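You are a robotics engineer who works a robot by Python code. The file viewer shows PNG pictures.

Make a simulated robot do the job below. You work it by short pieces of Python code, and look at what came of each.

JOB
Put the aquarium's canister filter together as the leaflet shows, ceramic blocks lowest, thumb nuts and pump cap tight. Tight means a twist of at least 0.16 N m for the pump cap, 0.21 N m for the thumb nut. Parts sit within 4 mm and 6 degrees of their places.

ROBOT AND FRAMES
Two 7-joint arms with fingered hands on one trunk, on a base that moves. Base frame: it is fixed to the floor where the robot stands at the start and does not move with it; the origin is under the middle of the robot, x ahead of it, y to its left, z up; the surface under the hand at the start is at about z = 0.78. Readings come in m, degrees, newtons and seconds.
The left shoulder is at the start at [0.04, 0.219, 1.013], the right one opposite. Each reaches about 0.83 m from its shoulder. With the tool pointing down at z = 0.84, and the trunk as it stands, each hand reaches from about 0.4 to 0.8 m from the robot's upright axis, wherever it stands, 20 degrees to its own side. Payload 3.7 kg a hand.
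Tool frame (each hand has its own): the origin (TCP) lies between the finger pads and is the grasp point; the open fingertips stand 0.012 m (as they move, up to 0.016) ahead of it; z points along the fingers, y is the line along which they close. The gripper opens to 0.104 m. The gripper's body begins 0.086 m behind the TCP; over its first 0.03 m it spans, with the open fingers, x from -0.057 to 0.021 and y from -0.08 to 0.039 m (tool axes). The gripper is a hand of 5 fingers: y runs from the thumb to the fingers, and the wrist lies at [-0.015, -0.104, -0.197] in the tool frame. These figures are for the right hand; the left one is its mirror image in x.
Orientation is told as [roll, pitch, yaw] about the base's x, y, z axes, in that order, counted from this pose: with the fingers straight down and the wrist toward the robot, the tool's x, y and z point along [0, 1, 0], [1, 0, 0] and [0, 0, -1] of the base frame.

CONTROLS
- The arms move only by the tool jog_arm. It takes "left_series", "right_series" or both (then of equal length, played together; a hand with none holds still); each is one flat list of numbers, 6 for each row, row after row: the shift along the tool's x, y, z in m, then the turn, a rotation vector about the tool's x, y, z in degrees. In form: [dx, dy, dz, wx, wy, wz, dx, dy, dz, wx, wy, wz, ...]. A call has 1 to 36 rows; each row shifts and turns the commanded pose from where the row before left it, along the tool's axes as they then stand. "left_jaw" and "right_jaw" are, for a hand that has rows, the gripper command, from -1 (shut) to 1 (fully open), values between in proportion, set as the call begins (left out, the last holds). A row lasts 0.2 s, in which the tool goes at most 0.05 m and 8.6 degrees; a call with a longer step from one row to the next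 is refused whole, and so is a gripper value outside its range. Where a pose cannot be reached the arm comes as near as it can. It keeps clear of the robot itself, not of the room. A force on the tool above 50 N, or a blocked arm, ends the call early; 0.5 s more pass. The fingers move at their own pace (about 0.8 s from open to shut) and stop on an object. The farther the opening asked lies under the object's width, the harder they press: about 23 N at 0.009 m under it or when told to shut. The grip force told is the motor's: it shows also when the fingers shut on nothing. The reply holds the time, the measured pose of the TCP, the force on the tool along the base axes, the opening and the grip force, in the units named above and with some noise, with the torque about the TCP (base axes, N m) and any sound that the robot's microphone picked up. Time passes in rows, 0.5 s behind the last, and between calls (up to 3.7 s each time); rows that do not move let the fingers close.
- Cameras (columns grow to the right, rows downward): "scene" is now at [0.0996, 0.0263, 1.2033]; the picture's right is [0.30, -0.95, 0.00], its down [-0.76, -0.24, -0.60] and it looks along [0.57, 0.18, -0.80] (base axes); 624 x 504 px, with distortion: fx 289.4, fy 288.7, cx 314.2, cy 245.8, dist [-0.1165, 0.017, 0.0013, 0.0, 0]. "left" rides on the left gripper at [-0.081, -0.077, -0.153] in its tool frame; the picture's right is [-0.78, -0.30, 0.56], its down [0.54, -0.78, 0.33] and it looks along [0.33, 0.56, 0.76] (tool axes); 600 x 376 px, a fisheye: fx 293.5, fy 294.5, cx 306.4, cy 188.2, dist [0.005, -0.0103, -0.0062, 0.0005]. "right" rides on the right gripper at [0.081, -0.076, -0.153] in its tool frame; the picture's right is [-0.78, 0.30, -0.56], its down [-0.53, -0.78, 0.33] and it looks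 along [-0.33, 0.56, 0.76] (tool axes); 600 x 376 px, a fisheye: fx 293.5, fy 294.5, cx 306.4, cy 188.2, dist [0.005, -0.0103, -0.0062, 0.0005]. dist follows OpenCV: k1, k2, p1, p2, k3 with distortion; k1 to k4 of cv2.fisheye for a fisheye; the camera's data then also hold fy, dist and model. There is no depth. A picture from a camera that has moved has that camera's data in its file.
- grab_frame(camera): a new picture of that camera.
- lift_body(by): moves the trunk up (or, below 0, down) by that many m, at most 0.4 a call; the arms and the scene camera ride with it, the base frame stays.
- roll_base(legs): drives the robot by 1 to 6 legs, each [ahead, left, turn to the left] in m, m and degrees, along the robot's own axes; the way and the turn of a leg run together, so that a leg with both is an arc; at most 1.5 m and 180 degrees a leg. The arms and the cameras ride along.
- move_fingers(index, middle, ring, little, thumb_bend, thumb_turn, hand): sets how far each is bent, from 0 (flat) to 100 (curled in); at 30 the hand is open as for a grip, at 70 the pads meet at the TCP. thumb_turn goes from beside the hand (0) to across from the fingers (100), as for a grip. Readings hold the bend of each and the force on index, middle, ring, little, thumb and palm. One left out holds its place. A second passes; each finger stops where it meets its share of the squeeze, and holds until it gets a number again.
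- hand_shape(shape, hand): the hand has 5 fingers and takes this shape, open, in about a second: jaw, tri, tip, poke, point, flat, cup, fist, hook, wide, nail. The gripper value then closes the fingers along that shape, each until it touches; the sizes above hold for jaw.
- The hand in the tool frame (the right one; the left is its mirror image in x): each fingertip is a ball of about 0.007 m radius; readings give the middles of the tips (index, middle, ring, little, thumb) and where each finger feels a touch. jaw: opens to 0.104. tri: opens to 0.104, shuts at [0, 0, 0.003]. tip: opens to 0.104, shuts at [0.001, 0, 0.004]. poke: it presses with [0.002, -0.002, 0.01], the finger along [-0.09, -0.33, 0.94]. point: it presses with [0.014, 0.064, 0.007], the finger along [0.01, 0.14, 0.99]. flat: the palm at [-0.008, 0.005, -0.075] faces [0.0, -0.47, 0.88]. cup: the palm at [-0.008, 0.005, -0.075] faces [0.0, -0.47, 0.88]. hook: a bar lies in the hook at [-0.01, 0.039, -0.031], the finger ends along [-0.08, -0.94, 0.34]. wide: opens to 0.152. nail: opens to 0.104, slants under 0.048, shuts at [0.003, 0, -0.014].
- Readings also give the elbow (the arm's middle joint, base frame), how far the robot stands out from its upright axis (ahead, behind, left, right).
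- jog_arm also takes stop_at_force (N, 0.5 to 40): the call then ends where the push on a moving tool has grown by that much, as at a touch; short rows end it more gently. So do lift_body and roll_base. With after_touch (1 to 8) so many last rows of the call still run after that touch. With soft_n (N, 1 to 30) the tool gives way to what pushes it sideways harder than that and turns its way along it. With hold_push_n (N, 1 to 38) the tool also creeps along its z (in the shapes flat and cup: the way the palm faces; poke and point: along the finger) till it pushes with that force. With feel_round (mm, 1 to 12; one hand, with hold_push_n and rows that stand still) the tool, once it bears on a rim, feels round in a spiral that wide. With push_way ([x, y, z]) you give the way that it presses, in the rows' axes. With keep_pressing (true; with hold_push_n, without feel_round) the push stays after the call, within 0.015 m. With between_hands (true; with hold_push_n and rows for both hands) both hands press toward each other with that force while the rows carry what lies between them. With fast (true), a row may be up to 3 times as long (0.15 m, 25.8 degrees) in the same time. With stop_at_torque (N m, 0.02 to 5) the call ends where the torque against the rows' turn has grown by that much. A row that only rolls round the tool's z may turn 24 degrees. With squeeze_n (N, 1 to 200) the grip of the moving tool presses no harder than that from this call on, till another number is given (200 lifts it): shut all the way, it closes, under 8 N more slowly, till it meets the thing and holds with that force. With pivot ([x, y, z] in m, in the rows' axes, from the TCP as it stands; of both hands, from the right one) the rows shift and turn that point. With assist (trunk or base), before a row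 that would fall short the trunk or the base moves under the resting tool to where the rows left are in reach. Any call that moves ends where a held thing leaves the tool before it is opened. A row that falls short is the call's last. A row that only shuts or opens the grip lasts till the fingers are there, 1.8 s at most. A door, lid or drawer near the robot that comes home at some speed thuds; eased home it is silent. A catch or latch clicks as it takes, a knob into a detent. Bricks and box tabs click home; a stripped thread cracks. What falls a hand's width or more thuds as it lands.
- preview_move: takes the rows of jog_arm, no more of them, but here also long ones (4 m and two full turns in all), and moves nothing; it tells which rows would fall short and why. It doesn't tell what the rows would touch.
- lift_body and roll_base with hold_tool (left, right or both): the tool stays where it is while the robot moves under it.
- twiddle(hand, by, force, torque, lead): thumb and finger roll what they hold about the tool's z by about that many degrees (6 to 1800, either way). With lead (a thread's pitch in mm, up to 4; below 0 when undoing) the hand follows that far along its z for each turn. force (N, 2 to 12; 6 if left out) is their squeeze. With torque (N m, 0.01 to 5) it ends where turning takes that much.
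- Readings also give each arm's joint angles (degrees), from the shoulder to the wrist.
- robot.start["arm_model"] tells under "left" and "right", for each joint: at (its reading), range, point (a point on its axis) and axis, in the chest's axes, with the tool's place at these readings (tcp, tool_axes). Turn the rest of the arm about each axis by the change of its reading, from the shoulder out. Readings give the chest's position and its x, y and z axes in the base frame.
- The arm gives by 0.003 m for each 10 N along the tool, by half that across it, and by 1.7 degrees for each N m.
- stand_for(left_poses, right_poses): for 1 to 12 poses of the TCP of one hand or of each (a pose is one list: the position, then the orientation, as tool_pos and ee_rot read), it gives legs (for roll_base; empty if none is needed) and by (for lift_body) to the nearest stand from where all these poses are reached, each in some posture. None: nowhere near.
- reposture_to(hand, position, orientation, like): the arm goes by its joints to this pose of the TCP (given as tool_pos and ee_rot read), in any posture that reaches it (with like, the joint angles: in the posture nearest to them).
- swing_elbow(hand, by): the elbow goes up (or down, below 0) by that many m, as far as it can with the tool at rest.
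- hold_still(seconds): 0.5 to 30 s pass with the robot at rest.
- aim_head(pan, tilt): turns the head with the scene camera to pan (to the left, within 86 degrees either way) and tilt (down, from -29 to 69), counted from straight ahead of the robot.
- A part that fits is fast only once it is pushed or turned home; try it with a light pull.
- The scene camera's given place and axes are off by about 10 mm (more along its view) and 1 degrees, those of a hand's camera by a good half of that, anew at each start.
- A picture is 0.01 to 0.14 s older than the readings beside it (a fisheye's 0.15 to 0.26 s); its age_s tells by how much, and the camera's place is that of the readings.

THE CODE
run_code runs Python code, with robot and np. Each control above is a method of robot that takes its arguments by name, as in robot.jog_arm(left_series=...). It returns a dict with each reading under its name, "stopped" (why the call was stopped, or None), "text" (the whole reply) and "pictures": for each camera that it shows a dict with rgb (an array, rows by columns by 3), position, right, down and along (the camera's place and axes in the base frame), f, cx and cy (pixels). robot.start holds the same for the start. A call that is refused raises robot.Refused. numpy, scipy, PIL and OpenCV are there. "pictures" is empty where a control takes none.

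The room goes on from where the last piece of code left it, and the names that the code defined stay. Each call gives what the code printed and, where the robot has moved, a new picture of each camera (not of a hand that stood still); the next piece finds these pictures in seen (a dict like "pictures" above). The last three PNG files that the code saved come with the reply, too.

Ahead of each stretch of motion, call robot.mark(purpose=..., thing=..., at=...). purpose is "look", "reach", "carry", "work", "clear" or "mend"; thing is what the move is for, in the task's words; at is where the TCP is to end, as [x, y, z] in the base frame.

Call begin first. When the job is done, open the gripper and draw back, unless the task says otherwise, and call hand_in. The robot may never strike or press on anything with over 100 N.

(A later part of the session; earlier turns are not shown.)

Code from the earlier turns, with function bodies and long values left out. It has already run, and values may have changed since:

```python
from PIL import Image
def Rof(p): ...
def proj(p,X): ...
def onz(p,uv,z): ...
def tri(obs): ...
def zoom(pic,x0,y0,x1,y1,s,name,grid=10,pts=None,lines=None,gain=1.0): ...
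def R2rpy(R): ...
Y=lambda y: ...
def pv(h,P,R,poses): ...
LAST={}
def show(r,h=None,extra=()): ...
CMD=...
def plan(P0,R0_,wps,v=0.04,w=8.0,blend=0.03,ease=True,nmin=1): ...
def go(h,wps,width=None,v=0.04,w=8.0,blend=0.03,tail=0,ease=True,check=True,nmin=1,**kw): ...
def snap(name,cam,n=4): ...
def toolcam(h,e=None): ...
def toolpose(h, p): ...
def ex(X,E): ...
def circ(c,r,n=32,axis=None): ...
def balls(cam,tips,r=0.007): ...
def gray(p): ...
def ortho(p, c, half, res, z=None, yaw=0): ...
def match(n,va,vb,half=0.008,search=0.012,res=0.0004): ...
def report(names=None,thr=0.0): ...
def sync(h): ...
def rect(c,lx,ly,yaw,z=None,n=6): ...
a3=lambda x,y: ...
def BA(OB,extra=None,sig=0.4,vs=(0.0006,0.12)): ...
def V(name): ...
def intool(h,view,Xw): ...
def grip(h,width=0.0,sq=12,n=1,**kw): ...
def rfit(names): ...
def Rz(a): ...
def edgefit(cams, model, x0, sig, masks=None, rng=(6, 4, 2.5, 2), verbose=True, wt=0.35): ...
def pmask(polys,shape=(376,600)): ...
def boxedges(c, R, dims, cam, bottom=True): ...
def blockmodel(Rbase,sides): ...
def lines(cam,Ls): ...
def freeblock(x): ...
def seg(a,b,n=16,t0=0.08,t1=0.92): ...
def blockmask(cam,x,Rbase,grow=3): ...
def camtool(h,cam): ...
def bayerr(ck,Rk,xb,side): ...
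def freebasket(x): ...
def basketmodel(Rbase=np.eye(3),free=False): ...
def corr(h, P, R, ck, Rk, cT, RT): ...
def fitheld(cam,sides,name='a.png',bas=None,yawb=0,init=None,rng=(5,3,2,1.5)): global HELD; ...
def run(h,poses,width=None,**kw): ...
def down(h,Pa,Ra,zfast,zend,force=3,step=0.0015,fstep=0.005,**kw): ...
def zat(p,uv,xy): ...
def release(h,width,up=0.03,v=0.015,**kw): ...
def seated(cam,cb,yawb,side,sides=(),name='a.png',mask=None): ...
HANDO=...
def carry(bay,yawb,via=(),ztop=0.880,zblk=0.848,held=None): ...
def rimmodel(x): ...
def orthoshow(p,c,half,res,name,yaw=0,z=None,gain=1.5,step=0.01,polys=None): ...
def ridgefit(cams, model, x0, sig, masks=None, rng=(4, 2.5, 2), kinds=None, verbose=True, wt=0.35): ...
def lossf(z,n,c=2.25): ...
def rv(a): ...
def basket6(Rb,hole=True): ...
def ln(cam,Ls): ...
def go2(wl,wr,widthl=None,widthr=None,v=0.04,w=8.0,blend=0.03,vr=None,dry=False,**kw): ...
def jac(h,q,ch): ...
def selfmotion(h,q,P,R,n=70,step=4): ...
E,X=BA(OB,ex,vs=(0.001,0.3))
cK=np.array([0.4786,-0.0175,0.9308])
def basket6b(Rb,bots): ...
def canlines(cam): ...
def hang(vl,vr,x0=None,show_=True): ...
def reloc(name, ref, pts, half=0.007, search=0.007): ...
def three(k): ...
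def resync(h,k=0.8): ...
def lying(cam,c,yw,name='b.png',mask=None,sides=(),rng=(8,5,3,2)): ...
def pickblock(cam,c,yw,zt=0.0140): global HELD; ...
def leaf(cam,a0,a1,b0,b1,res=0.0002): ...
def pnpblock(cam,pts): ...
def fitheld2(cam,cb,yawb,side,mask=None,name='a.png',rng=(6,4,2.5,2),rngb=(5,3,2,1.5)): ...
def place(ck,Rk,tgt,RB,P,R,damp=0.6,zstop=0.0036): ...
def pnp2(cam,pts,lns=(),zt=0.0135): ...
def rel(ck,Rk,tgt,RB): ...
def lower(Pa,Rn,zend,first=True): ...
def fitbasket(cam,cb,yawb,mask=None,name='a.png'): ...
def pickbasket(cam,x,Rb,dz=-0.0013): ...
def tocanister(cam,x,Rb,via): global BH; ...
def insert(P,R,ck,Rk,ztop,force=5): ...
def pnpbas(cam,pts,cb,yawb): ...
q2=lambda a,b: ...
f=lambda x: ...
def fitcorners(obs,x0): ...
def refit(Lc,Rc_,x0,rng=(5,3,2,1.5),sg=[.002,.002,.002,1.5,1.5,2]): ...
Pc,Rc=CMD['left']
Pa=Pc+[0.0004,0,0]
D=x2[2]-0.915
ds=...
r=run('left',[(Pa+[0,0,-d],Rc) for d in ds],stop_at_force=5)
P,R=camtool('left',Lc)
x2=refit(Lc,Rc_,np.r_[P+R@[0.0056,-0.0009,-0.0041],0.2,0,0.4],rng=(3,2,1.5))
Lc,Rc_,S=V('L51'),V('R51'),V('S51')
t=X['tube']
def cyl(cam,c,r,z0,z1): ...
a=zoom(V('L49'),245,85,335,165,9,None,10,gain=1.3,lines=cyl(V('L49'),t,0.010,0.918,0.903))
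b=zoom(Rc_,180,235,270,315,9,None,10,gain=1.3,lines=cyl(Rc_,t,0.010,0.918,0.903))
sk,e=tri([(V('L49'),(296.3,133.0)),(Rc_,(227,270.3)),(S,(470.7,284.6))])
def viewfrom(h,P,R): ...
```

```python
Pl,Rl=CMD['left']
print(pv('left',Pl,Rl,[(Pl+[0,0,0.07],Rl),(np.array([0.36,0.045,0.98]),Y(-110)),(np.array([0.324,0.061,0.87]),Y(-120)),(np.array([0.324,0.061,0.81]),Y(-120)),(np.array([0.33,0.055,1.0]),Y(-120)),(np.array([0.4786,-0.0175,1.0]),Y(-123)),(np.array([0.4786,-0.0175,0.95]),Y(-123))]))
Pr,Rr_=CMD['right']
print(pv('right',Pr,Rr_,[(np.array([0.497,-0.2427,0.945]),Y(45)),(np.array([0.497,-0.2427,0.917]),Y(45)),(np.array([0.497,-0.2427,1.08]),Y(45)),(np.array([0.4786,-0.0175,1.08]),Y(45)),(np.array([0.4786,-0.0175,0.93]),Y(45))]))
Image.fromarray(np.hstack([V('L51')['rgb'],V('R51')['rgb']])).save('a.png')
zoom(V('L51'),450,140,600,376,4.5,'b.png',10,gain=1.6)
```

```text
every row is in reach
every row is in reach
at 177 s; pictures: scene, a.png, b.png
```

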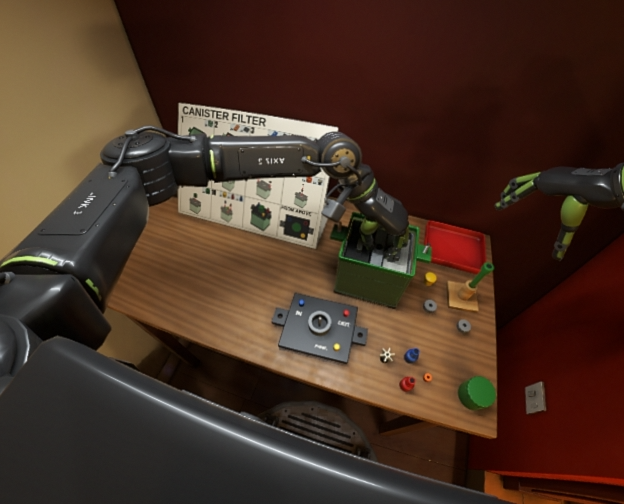

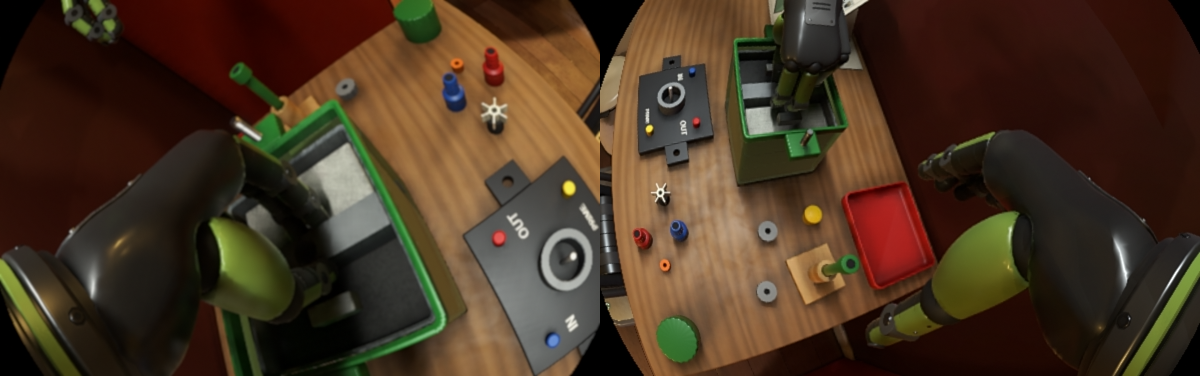

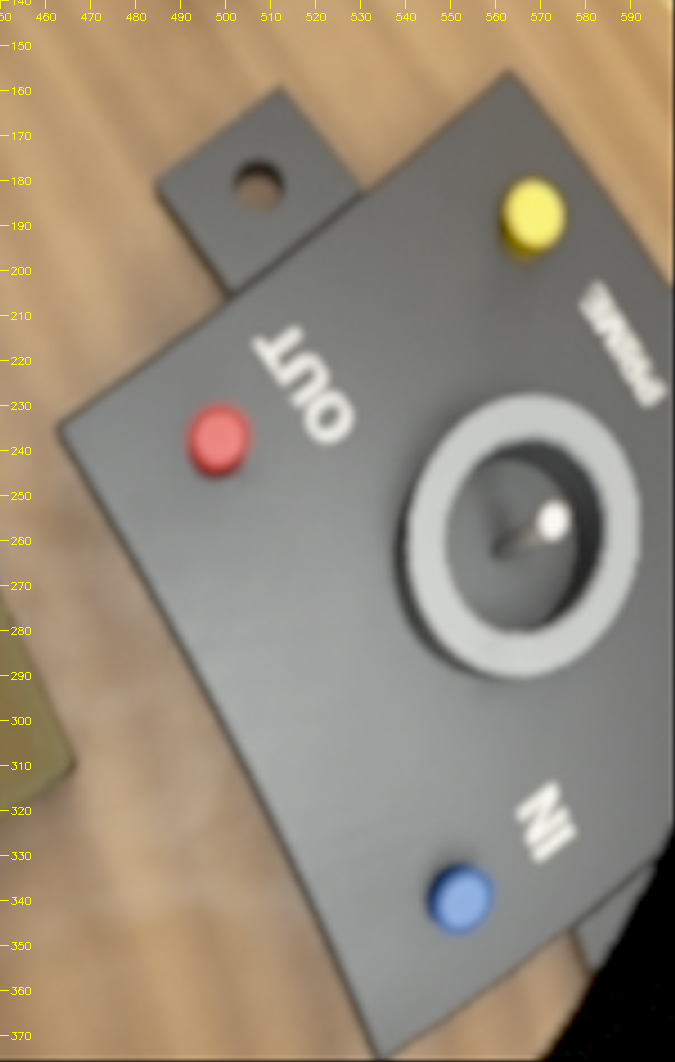

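```python
robot.mark(purpose='clear',thing='top basket',at=[0.475,-0.018,0.95])
r=release('left',0.022,0.034)
robot.mark(purpose='reach',thing='green tube',at=[0.497,-0.243,0.9165])
r=robot.hand_shape(shape='tri',hand='right'); show(r,'right')
Pl,Rl=CMD['left']
r=go2([(Pl+[0,0,0.04],Rl),(np.array([0.36,0.045,0.99]),Y(-110)),(np.array([0.324,0.063,0.875]),Y(-120))],[(np.array([0.497,-0.2427,1.0]),Y(45)),(np.array([0.497,-0.2427,0.942]),Y(45))],widthl=0.052,widthr=0.032,v=0.03,vr=0.014,blend=0.04)
three(52)
```

```text
t=179.1 | stopped=None | tool_pos=[0.4754, -0.0171, 0.9458] | ee_rot=[-0.3, -0.5, -88.2] | force=[0.8, 0.4, -0.5] | wrist_torque=[0.01, 0.0, -0.03] | gripper_width=0.0229 | grasp_force=0.0 | finger forces=[0.0, 0.1, 0.0, 0.1, 0.1, 0.0] | joint angles=[82.4, 26.2, -88.4, 88.5, -77.7, 54.9, 147.8] | elbow=[0.3286, 0.3413, 1.1556]
   NEW {"left joints allow a turn about the tool's z of": [320.0, -10.0]}
   meas-end mm [ 0.1  1.3 -3.7] deg [0.21 0.1  0.02] rows 5
t=180.0 | stopped=None | tool_pos=[0.4799, -0.242, 1.0596] | ee_rot=[0.1, 0.1, 44.8] | force=[-0.5, 0.4, -0.5] | wrist_torque=[0.02, -0.01, 0.0] | gripper_width=0.1021 | grasp_force=0.0 | finger forces=[0.0, 0.1, 0.0, 0.0, 0.0, 0.0] | joint angles=[78.4, 64.1, -62.9, 107.4, 91.7, -70.5, -2.8] | elbow=[0.1924, -0.4964, 1.1711]
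t=183.4 | stopped=None | tool_pos=[0.3231, 0.0649, 0.8707] | ee_rot=[0.0, -0.1, -119.6] | force=[0.1, 1.3, 0.3] | wrist_torque=[0.03, 0.0, 0.02] | gripper_width=0.0518 | grasp_force=0.0 | finger forces=[0.0, 0.0, 0.0, 0.0, 0.0, 0.0] | joint angles=[70.8, 42.0, -90.9, 112.0, -77.2, 60.1, 121.2] | elbow=[0.276, 0.417, 1.11]
   NEW {"left joints allow a turn about the tool's z of": [320.0, -40.0], "right joints allow a turn about the tool's z of": [170.0, -160.0]}
   meas-cmd mm [-0.9  1.9 -4.3] deg [-0.09  0.05  0.4 ]
t=183.4 | stopped=None | tool_pos=[0.4969, -0.2414, 0.9412] | ee_rot=[0.1, 0.1, 44.8] | force=[0.1, 0.8, 0.2] | wrist_torque=[-0.02, 0.01, 0.02] | gripper_width=0.0341 | grasp_force=0.0 | finger forces=[0.1, 0.0, 0.0, 0.1, 0.0, 0.0] | joint angles=[64.6, 62.5, -67.2, 103.5, 83.4, -56.0, -7.7] | elbow=[0.1886, -0.4916, 1.1298]
   NEW {"left joints allow a turn about the tool's z of": [320.0, -40.0], "right joints allow a turn about the tool's z of": [170.0, -160.0]}
   meas-cmd mm [-0.1  1.3 -0.8] deg [ 0.    0.14 -0.2 ]
reloc L52 3 [ 0.8  0.4 -1. ] [ 0.12  0.07 -0.08] rms 0.41
reloc R52 13 [-1.4  2.2 -0.4] [ 0.06 -0.15  0.18] rms 0.3
reloc S52 6 [-0.1 -0.  -0.3] [ 0.    0.05 -0.01] rms 0.08
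at 183 s; pictures: scene, right, left
```

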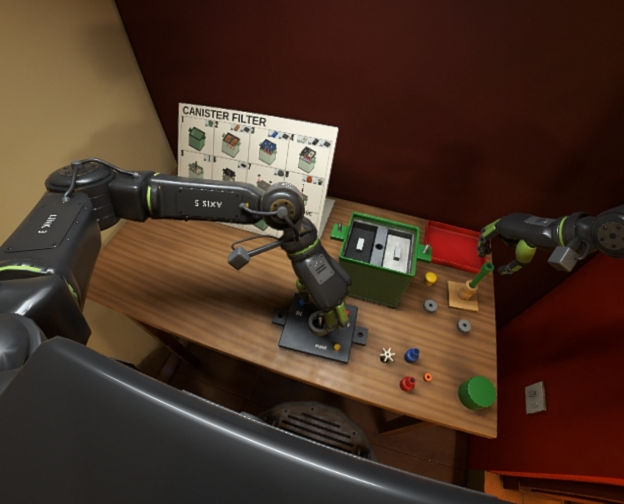

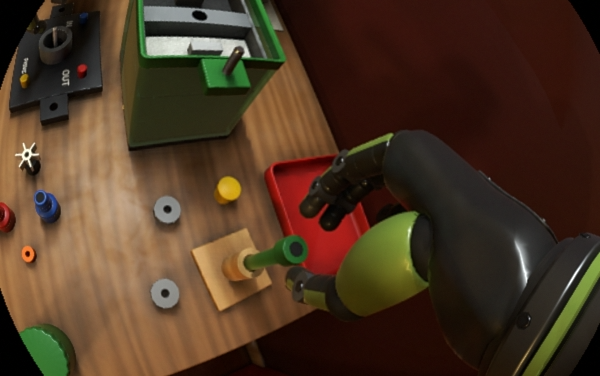

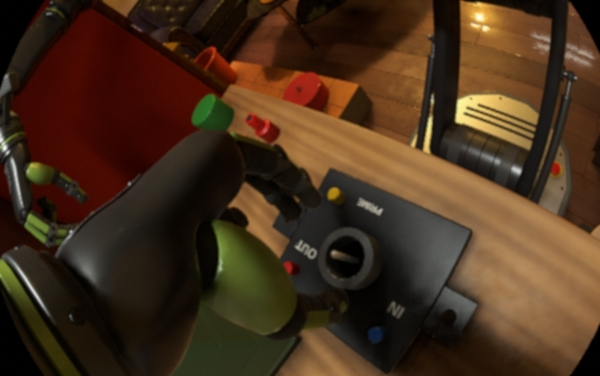

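```python
cam=V('R52'); P,R=camtool('right',cam); tips=np.array(LAST['right_fingertips']); print(tips); tc=toolcam('right'); tc['rgb']=cam['rgb']
t=X['tube']; print('tube in tool',R.T@(t-P), P, R2rpy(R))
zoom(cam,255,165,365,310,7,'a.png',10,gain=1.7,lines=balls(tc,tips[[0,1,4]])+cyl(cam,t,0.0105,0.9183,0.9033))
zoom(cam,140,0,290,95,7,'b.png',10,gain=1.5,lines=[proj(cam,circ([cK[0],cK[1],0.915],0.0075))]+canlines(cam))
zoom(V('S52'),325,200,445,315,9,'c.png',10,gain=1.5,lines=[proj(V('S52'),circ([cK[0],cK[1],0.915],0.0075))])
```

```text
[[ 0.0091  0.0227  0.0044]
 [-0.0093  0.0232  0.0029]
 [-0.0244 -0.0062 -0.0552]
 [-0.0372 -0.0082 -0.0615]
 [ 0.0005 -0.0239  0.0033]]
tube in tool [-0.0009  0.0013  0.0223] [ 0.4954 -0.2429  0.9406] [ 0.151   0.1837 44.8074]
at 183 s; pictures: a.png, b.png, c.png
```

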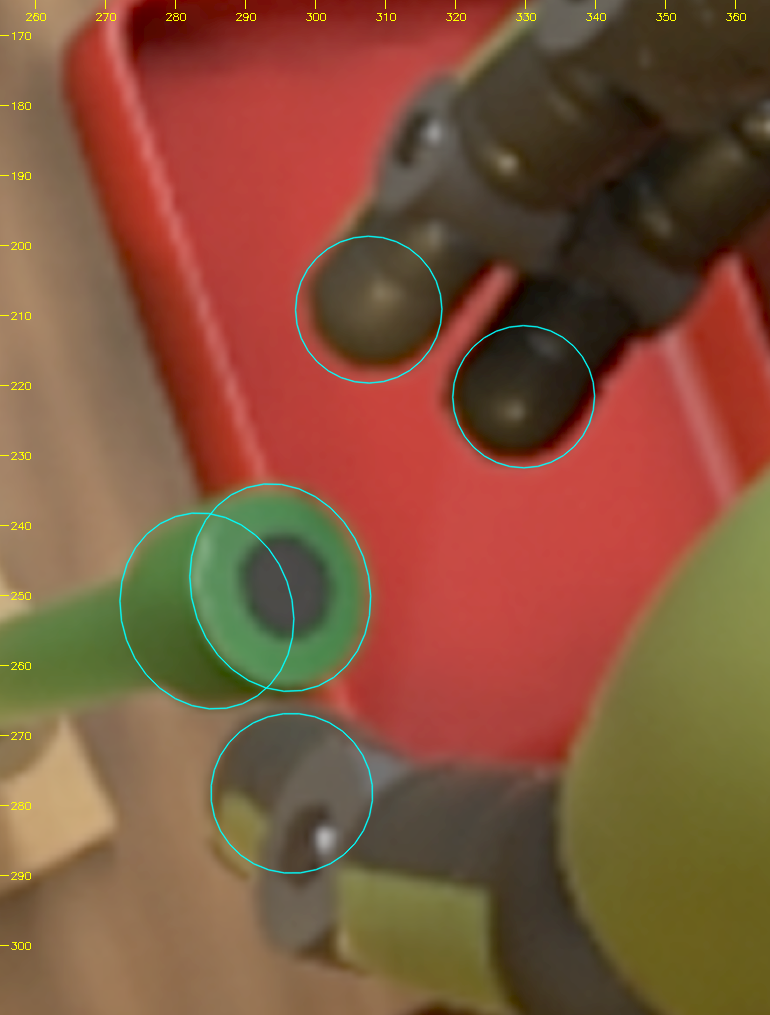

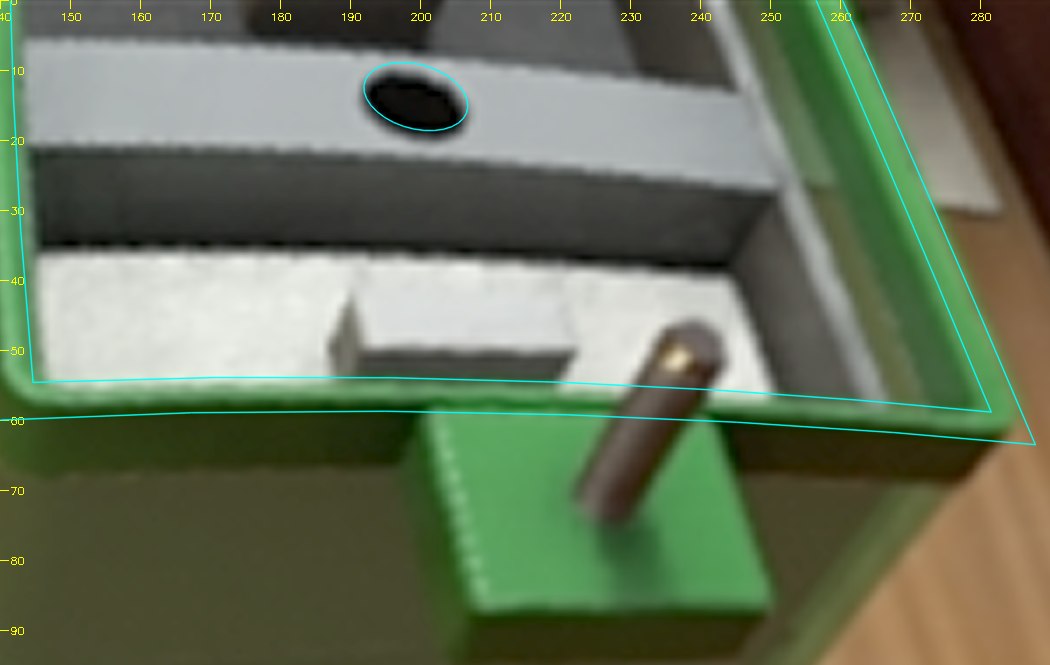

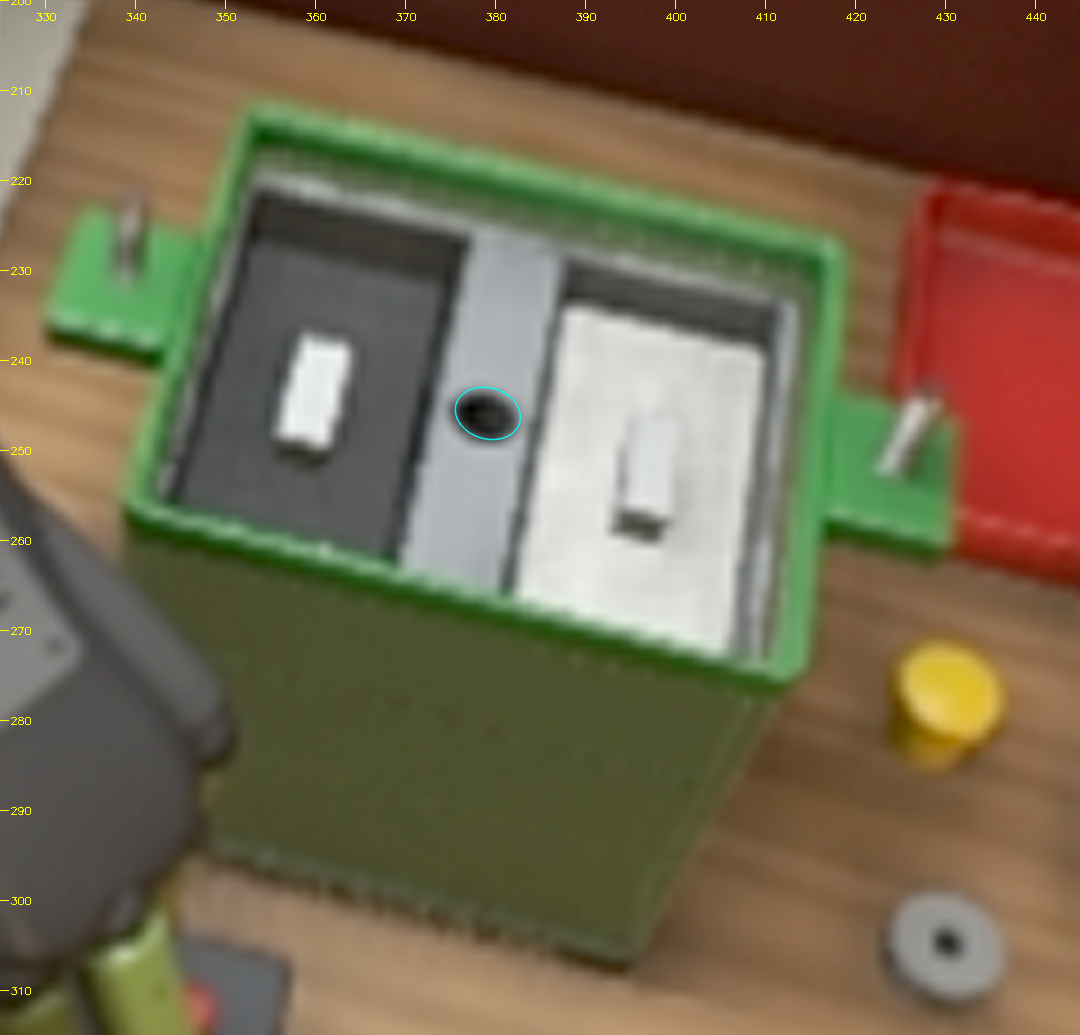

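```python
t=onz(cam,(295.6,248.8),0.9183); print(t,R.T@(t-P))
PT=t-Y(45)@[0,-0.0008,-0.002]; Pc,Rc=CMD['right']; Pn=Pc+(PT-P)
r=go('right',[(Pn+[0,0,0.012],Rc),(Pn,Rc)],v=0.009,blend=0.004)
if max(r['right_finger forces'])>1: print('touch')
else: r=grip('right',0,12)
cam=snap('R53','right',4); zoom(cam,200,165,365,320,6,'a.png',10,gain=1.7)
```

```text
[ 0.4971 -0.2428  0.9183] [-0.0012  0.0013  0.0223]
t=184.7 | stopped=None | tool_pos=[0.4994, -0.241, 0.9181] | ee_rot=[0.1, 0.1, 44.8] | force=[-0.3, 0.0, 0.1] | wrist_torque=[0.0, 0.01, 0.04] | gripper_width=0.0341 | grasp_force=0.0 | finger forces=[0.0, 0.0, 0.0, 0.0, 0.0, 0.0] | joint angles=[62.2, 61.5, -68.0, 102.0, 81.8, -53.3, -8.5] | elbow=[0.1917, -0.4885, 1.1216]
   NEW {"right joints allow a turn about the tool's z of": [170.0, -160.0]}
   meas-cmd mm [0.2 1.  0.4] deg [ 0.    0.14 -0.2 ] rows 5
t=186.2 | stopped=None | tool_pos=[0.4995, -0.2411, 0.9184] | ee_rot=[0.1, 0.1, 44.8] | force=[-0.9, -0.4, 0.3] | wrist_torque=[-0.02, -0.01, 0.07] | gripper_width=0.0149 | grasp_force=7.7 | finger forces=[1.9, 3.4, 0.0, 0.0, 5.2, 0.0] | joint angles=[62.2, 61.5, -68.0, 102.1, 81.8, -53.3, -8.5] | elbow=[0.1917, -0.4885, 1.1216] | fingertips=[[0.0094, 0.0121, 0.0041], [-0.0093, 0.014, 0.0037], [-0.0242, -0.0065, -0.0573], [-0.0363, -0.0077, -0.0641], [0.0003, -0.0169, 0.0035]]
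   NEW {'left_mean force': [-0.11, 0.01, -0.17], 'right_mean force': [-0.04, 0.1, 0.33], 'right_touch': [[0.0047, 0.0081, 0.0048], [-0.0062, 0.0101, 0.004], None, None, [-0.0002, -0.0099, 0.0027]], "right joints allow a turn about the tool's z of": [170.0, -160.0]}
at 186 s; pictures: scene, right, a.png
```

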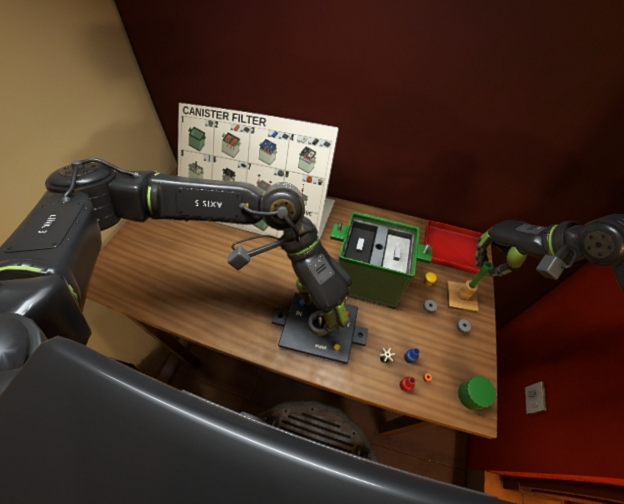

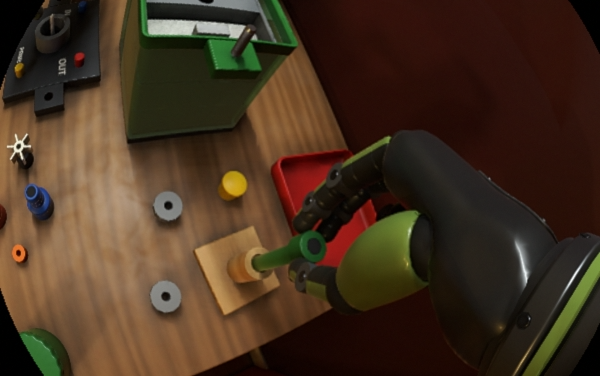

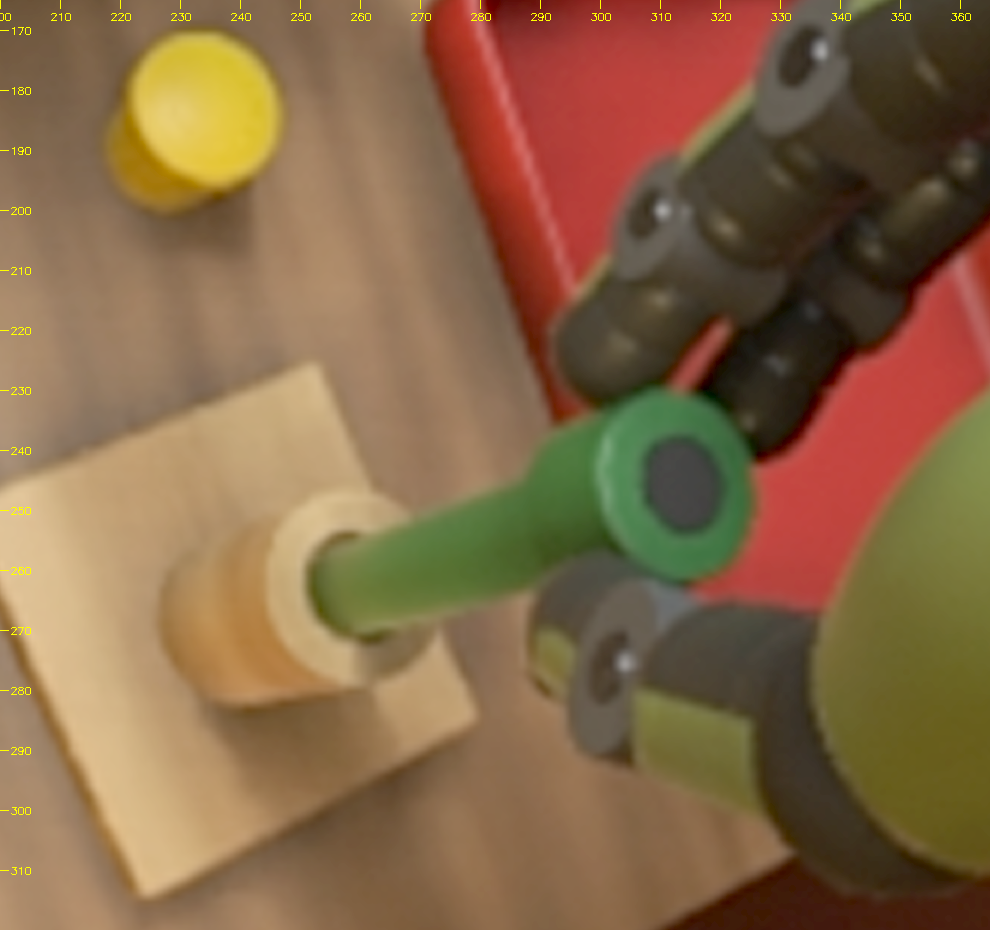

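```python
P,R=camtool('right',cam); print(R.T@(onz(cam,(313.4,245.5),0.9183)-P))
robot.mark(purpose='carry',thing='green tube',at=[0.4786,-0.018,0.931])
Pc,Rc=CMD['right']
poses=[(Pc+[0,0,d],Rc) for d in(0.003,0.010,0.022,0.037,0.054,0.072)]
PT=np.array([0.4790,-0.0186,1.062])
poses+=plan(Pc+[0,0,0.072],Rc,[(np.r_[Pc[:2],1.118],Rc),(np.r_[PT[:2],1.118],Rc),(PT,Rc)],v=0.028,blend=0.035)
print(pv('right',Pc,Rc,poses))
r=run('right',poses)
three(54); cam=V('R54'); zoom(cam,200,190,345,320,7,'a.png',10,gain=1.7); zoom(V('S54'),335,150,435,280,8,'b.png',10,gain=1.5)
```

```text
[-0.0015 -0.0004  0.0002]
every row is in reach
t=191.8 | stopped=None | tool_pos=[0.4814, -0.0216, 1.0614] | ee_rot=[0.0, 0.1, 44.8] | force=[-0.4, 0.1, -0.5] | wrist_torque=[-0.04, 0.04, 0.0] | gripper_width=0.0138 | grasp_force=11.8 | finger forces=[5.2, 6.8, 0.0, 0.0, 11.1, 0.0] | joint angles=[86.5, 31.9, -72.1, 106.4, 73.7, -73.9, 29.4] | elbow=[0.3166, -0.3727, 1.1777]
   NEW {'right_touch': [[0.0057, 0.008, 0.0032], [-0.007, 0.0096, 0.0036], None, None, [0.0008, -0.0093, 0.0023]], "right joints allow a turn about the tool's z of": [180.0, -160.0]}
   meas-end mm [ 2.4 -3.  -0.6] deg [-0.07  0.07 -0.2 ] rows 22
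reloc L54 3 [ 0.6  0.4 -0.6] [ 0.06  0.11 -0.05] rms 0.34
reloc: too few 1
reloc S54 7 [-0.1 -0.2 -0.2] [0.02 0.04 0.01] rms 0.28
at 192 s; pictures: scene, right, a.png, b.png
```

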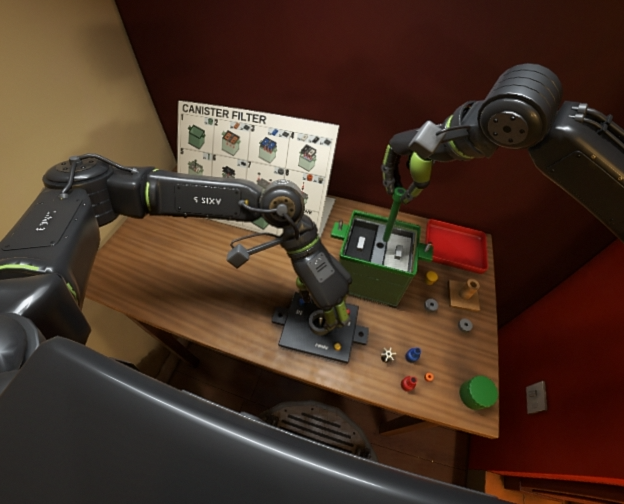

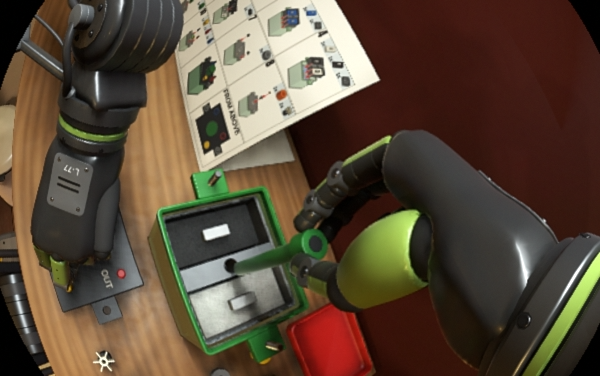

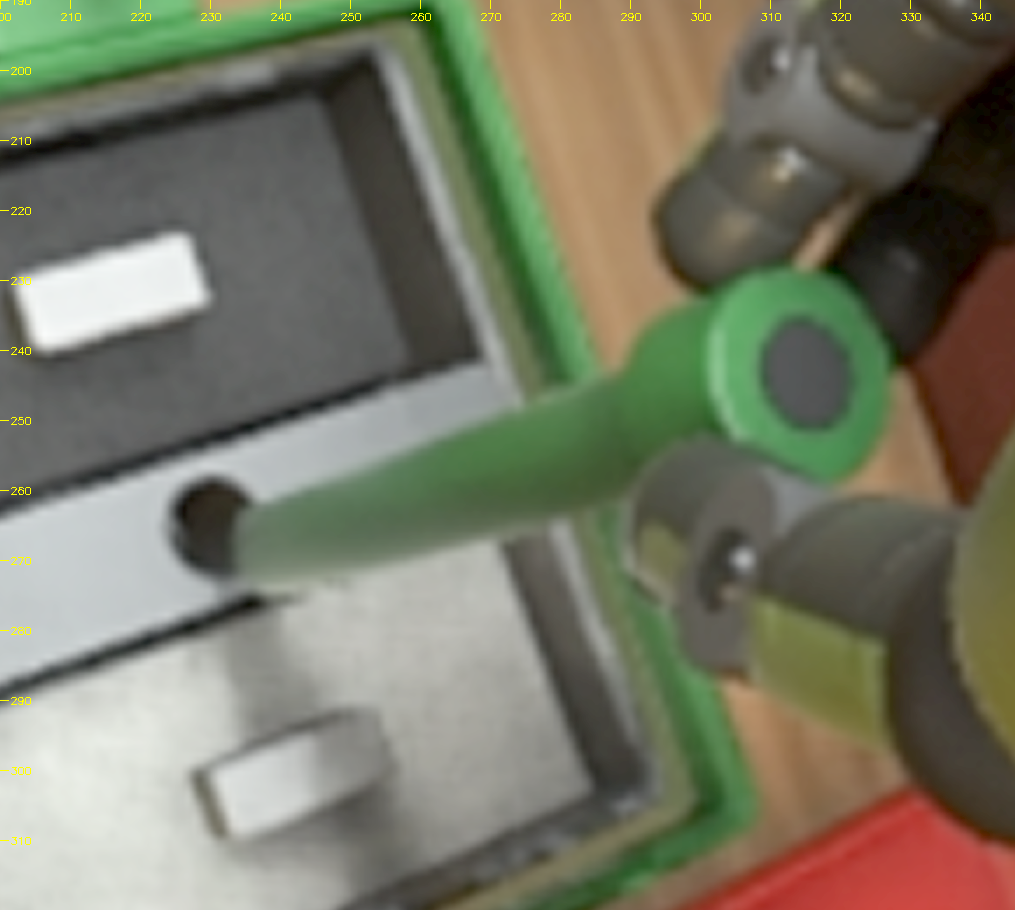

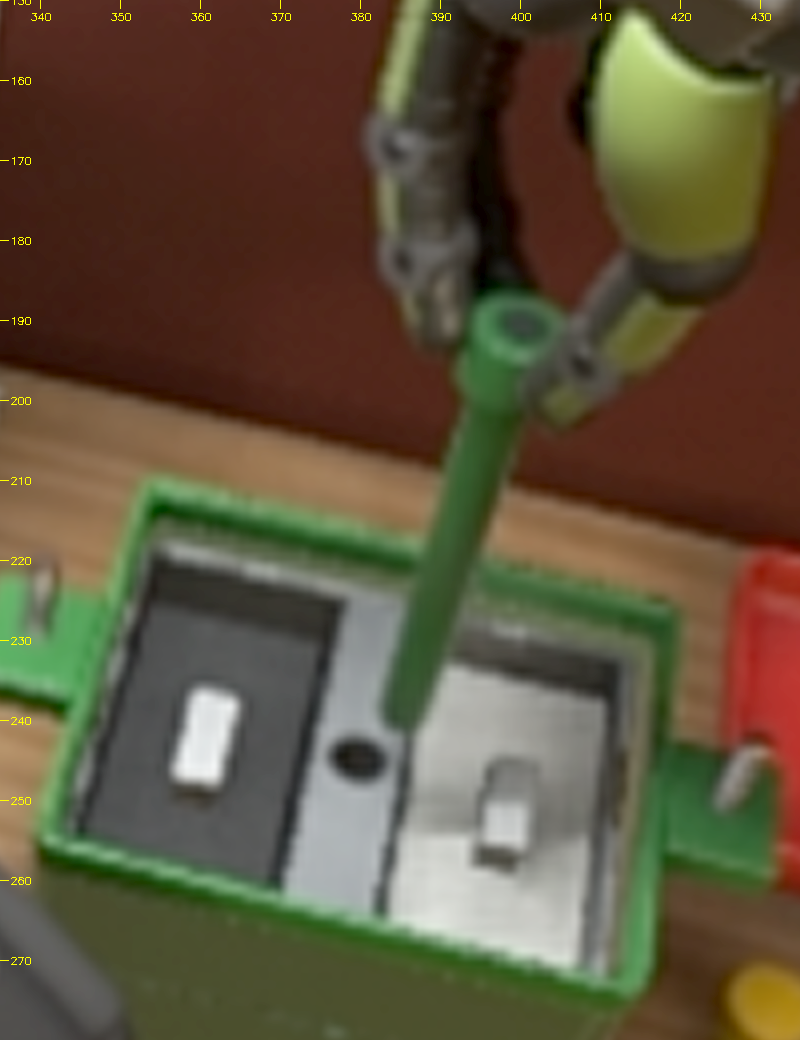

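```python
cam=V('R54'); S=V('S54'); P,R=camtool('right',cam)
hR=onz(cam,(230.5,265.3),0.915); hS=onz(S,(379.5,245.0),0.915); print('hole',hR,hS,tri([(cam,(230.5,265.3)),(S,(379.5,245.0))]))
def shifted(c,d): q=dict(c); q['position']=c['position']+d; return q
H=np.array([0.4786,-0.0180,0.915]); c2=shifted(cam,H-hR); S2=shifted(S,H-hS); P2=P+H-hR
tip,e1=tri([(c2,(238.3,267.4)),(S2,(385.4,238.9))]); top,e2=tri([(c2,(315,243.2)),(S2,(400.1,190.5))])
print('tip',tip,e1,'top',top,e2,'len',np.linalg.norm(top-tip),'tilt',np.degrees((top-tip)[:2]/(top-tip)[2]),'in tool',R.T@(tip-P2),R.T@(top-P2),P2)
def cylm(x,ci,r=0.0065):
    c=[c2,S2][ci]; a,b=x[:3],x[3:6]; d=(b-a)/np.linalg.norm(b-a); n=np.cross(d,a-c['position']); n/=np.linalg.norm(n); r=x[6]
    m=np.cross(n,d); m*=np.sign(m@(c['position']-a)); t=np.linspace(-1.1,1.1,9)
    return [(seg(a+s*r*n,b+s*r*n,20,0.03,0.65),0) for s in(1,-1)]+[(a+r*(np.outer(np.cos(t),m)+np.outer(np.sin(t),n)),0),(circ(b,0.005,16),0)]
xt=ridgefit([c2,S2],cylm,np.r_[tip,top,0.0065],[.002]*6+[.001],rng=(2,1.5)); tip2,top2=xt[:3],xt[3:6]
print('tip-H',(tip2-H)*1000,'top-H',(top2-H)*1000,'len',np.linalg.norm(top2-tip2))
zoom(c2,200,190,345,320,7,'a.png',10,gain=1.7,lines=ln(c2,cylm(xt,0))); zoom(S2,365,175,415,260,12,'b.png',10,gain=1.5,lines=ln(S2,cylm(xt,1)))
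```

```text
hole [ 0.4787 -0.0178  0.915 ] [ 0.477  -0.0165  0.915 ] (array([ 0.4803, -0.0173,  0.9109]), [array([-0.1, -0.5]), array([0.3, 0.1])])
tip [ 0.4753 -0.0236  0.9423] [array([0.3, 1.5]), array([-0.7, -0.3])] top [ 0.4796 -0.0224  1.0653] [array([0.3, 1.5]), array([-0.5, -0.2])] len 0.12305441100745315 tilt [1.991  0.5656] in tool [ 0.0022 -0.005   0.1187] [-0.0001 -0.0015 -0.0043] [ 0.4806 -0.0212  1.061 ]
fit [ 0.4757 -0.0233  0.9423  0.4775 -0.0215  1.0684  0.0061] n 132 med 0.39 sd [0.0006 0.0001 0.0011 0.0008 0.0001 0.001  0.0001]
tip-H [-2.9265 -5.3436 27.2656] top-H [ -1.0985  -3.5044 153.4376] len 0.126198661415851
at 192 s; pictures: a.png, b.png
```

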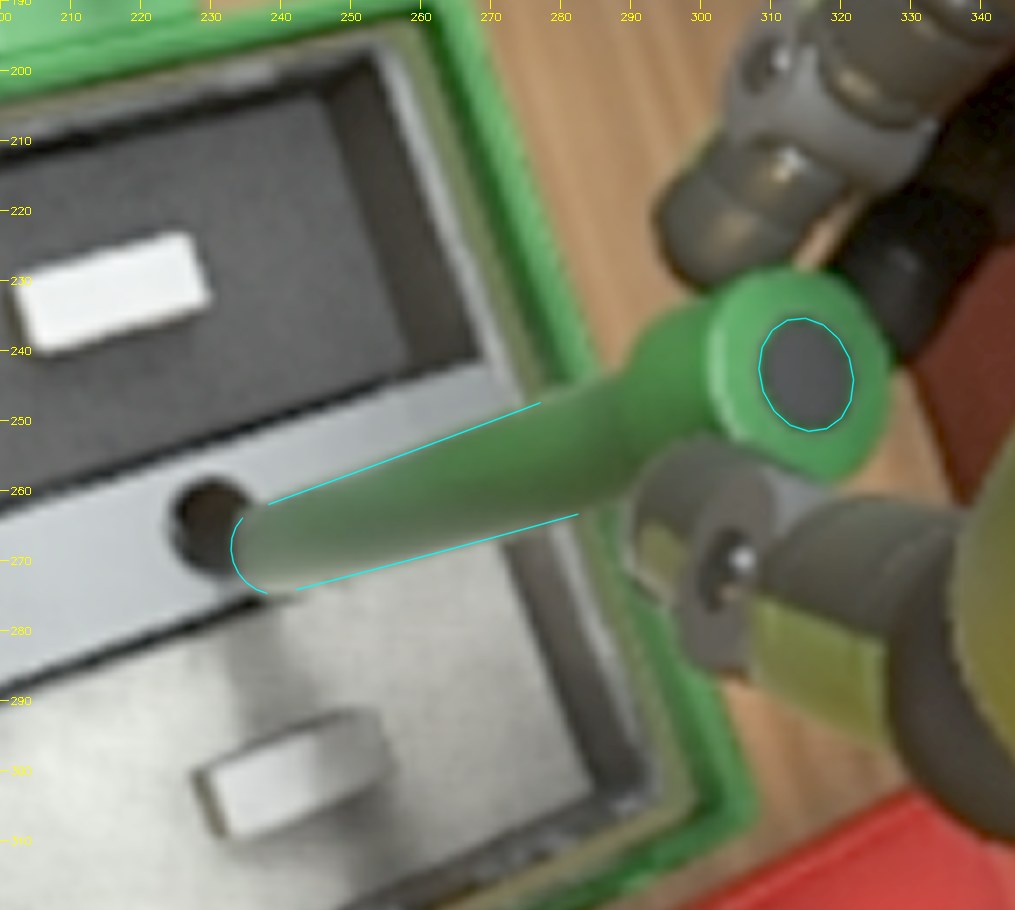

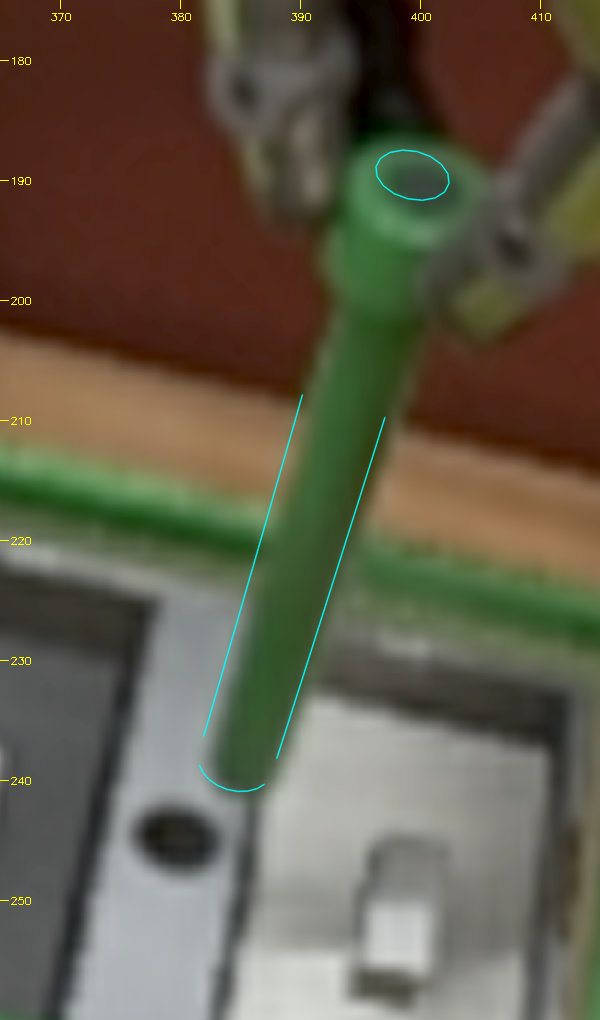

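```python
Pc,Rc=CMD['right']
r=go('right',[(Pc+[0.0008,0.0050,-0.0155],Rc)],v=0.008,tail=1)
snap('R55','right',6); snap('S55','scene',8); cam=V('R55'); S=V('S55')
zoom(cam,205,230,295,300,11,'a.png',10,gain=1.5); zoom(S,365,215,405,260,16,'b.png',10,gain=1.5)
```

```text
t=192.9 | stopped=None | tool_pos=[0.4801, -0.0161, 1.045] | ee_rot=[0.1, 0.1, 44.8] | force=[-0.7, 0.5, 0.0] | wrist_torque=[0.03, 0.01, -0.01] | gripper_width=0.0138 | grasp_force=12.1 | finger forces=[4.5, 6.9, 0.0, 0.0, 10.3, 0.1] | joint angles=[85.0, 31.2, -73.1, 106.6, 71.6, -72.9, 30.3] | elbow=[0.3218, -0.3635, 1.1709]
   NEW {'right_touch': [[0.0065, 0.0091, 0.0048], [-0.0066, 0.009, 0.0041], None, None, [0.0, -0.01, 0.002]], "right joints allow a turn about the tool's z of": [170.0, -160.0]}
   meas-cmd mm [ 0.3 -2.5 -1.5] deg [ 0.    0.14 -0.2 ] rows 5
at 193 s; pictures: scene, right, a.png, b.png
```

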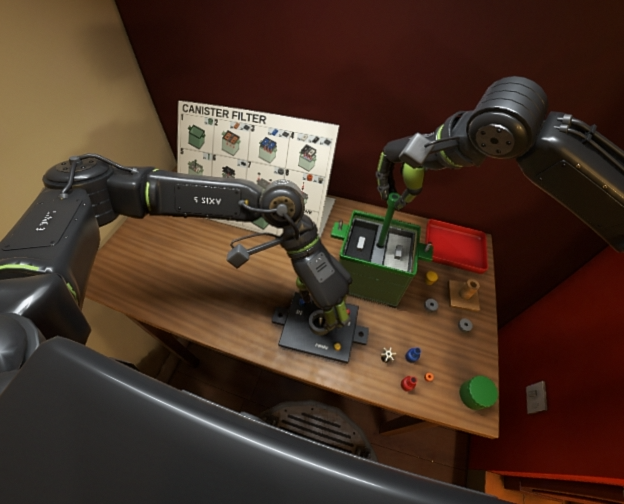

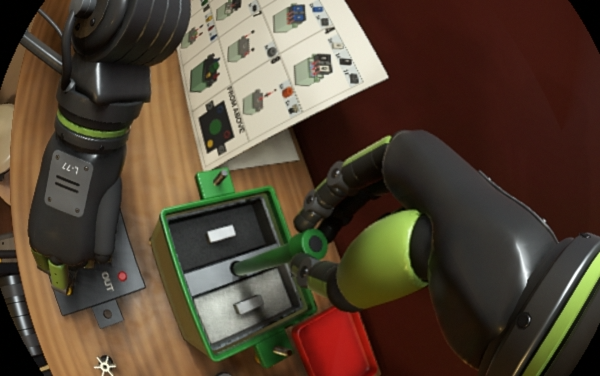

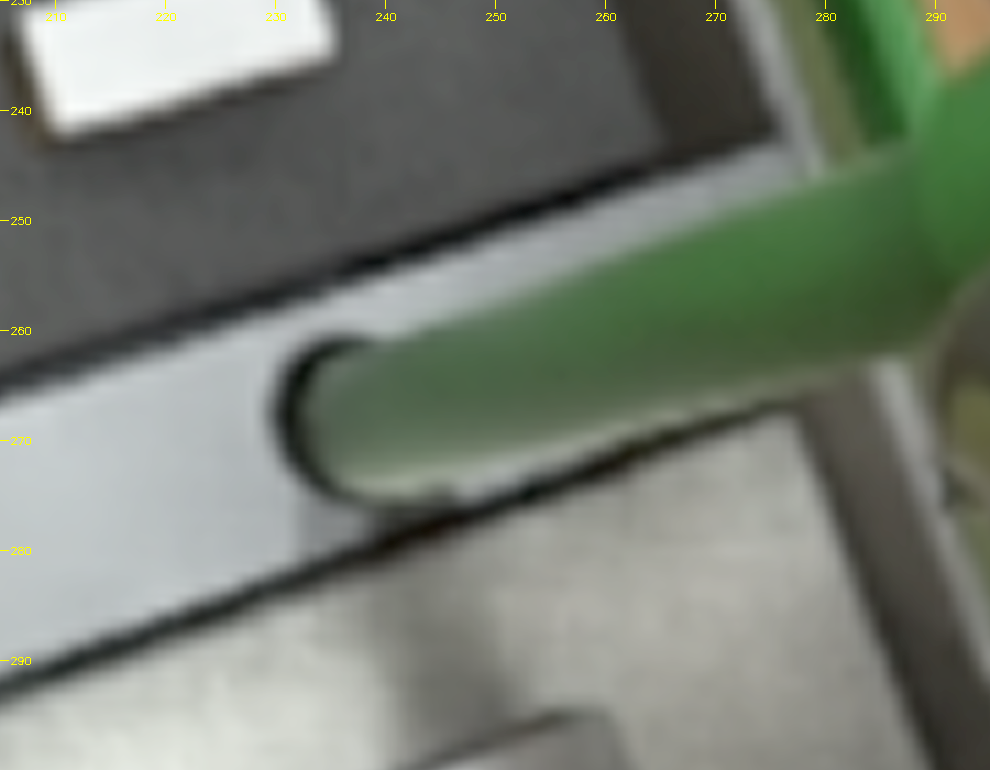

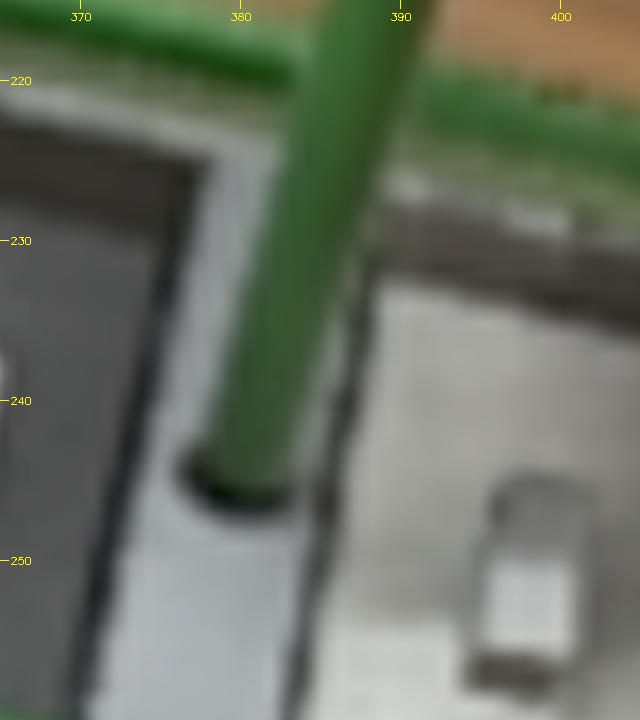

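```python
Pc,Rc=CMD['right']; Pa=Pc+[0,0.0003,0]
zs=list(Pc[2]-np.array([.002,.004,.006,.009]))+list(np.linspace(Pc[2]-.013,0.937,21))+list(0.937-np.arange(1,8)*.0015)
r=run('right',[(np.r_[Pa[:2],z],Rc) for z in zs],stop_at_force=4)
if r['stopped']: CMD['right']=(np.r_[Pa[:2],r['right_tool_pos'][2]+0.001],Rc)
snap('R56','right',4); snap('S56','scene',6); cam=V('R56'); S=V('S56')
zoom(cam,220,180,380,330,7,'a.png',10,gain=1.7); zoom(S,335,180,435,285,9,'b.png',10,gain=1.5)
```

```text
t=199.6 | stopped=None | tool_pos=[0.4791, -0.0137, 0.9268] | ee_rot=[0.0, 0.1, 44.8] | force=[0.0, -2.2, 3.7] | wrist_torque=[0.02, 0.01, 0.0] | gripper_width=0.0122 | grasp_force=12.3 | finger forces=[4.0, 7.5, 0.1, 0.0, 12.2, 0.0] | joint angles=[72.6, 32.0, -80.3, 106.2, 57.4, -62.0, 31.5] | elbow=[0.3063, -0.3714, 1.1079]
   NEW {'right_touch': [[0.0067, 0.0072, 0.0041], [-0.0058, 0.0081, 0.0033], None, None, [-0.0003, -0.0115, 0.0028]], "right joints allow a turn about the tool's z of": [150.0, -180.0]}
   meas-end mm [-0.7 -0.4  0.3] deg [-0.07  0.07 -0.2 ] rows 32
at 200 s; pictures: scene, right, a.png, b.png
```

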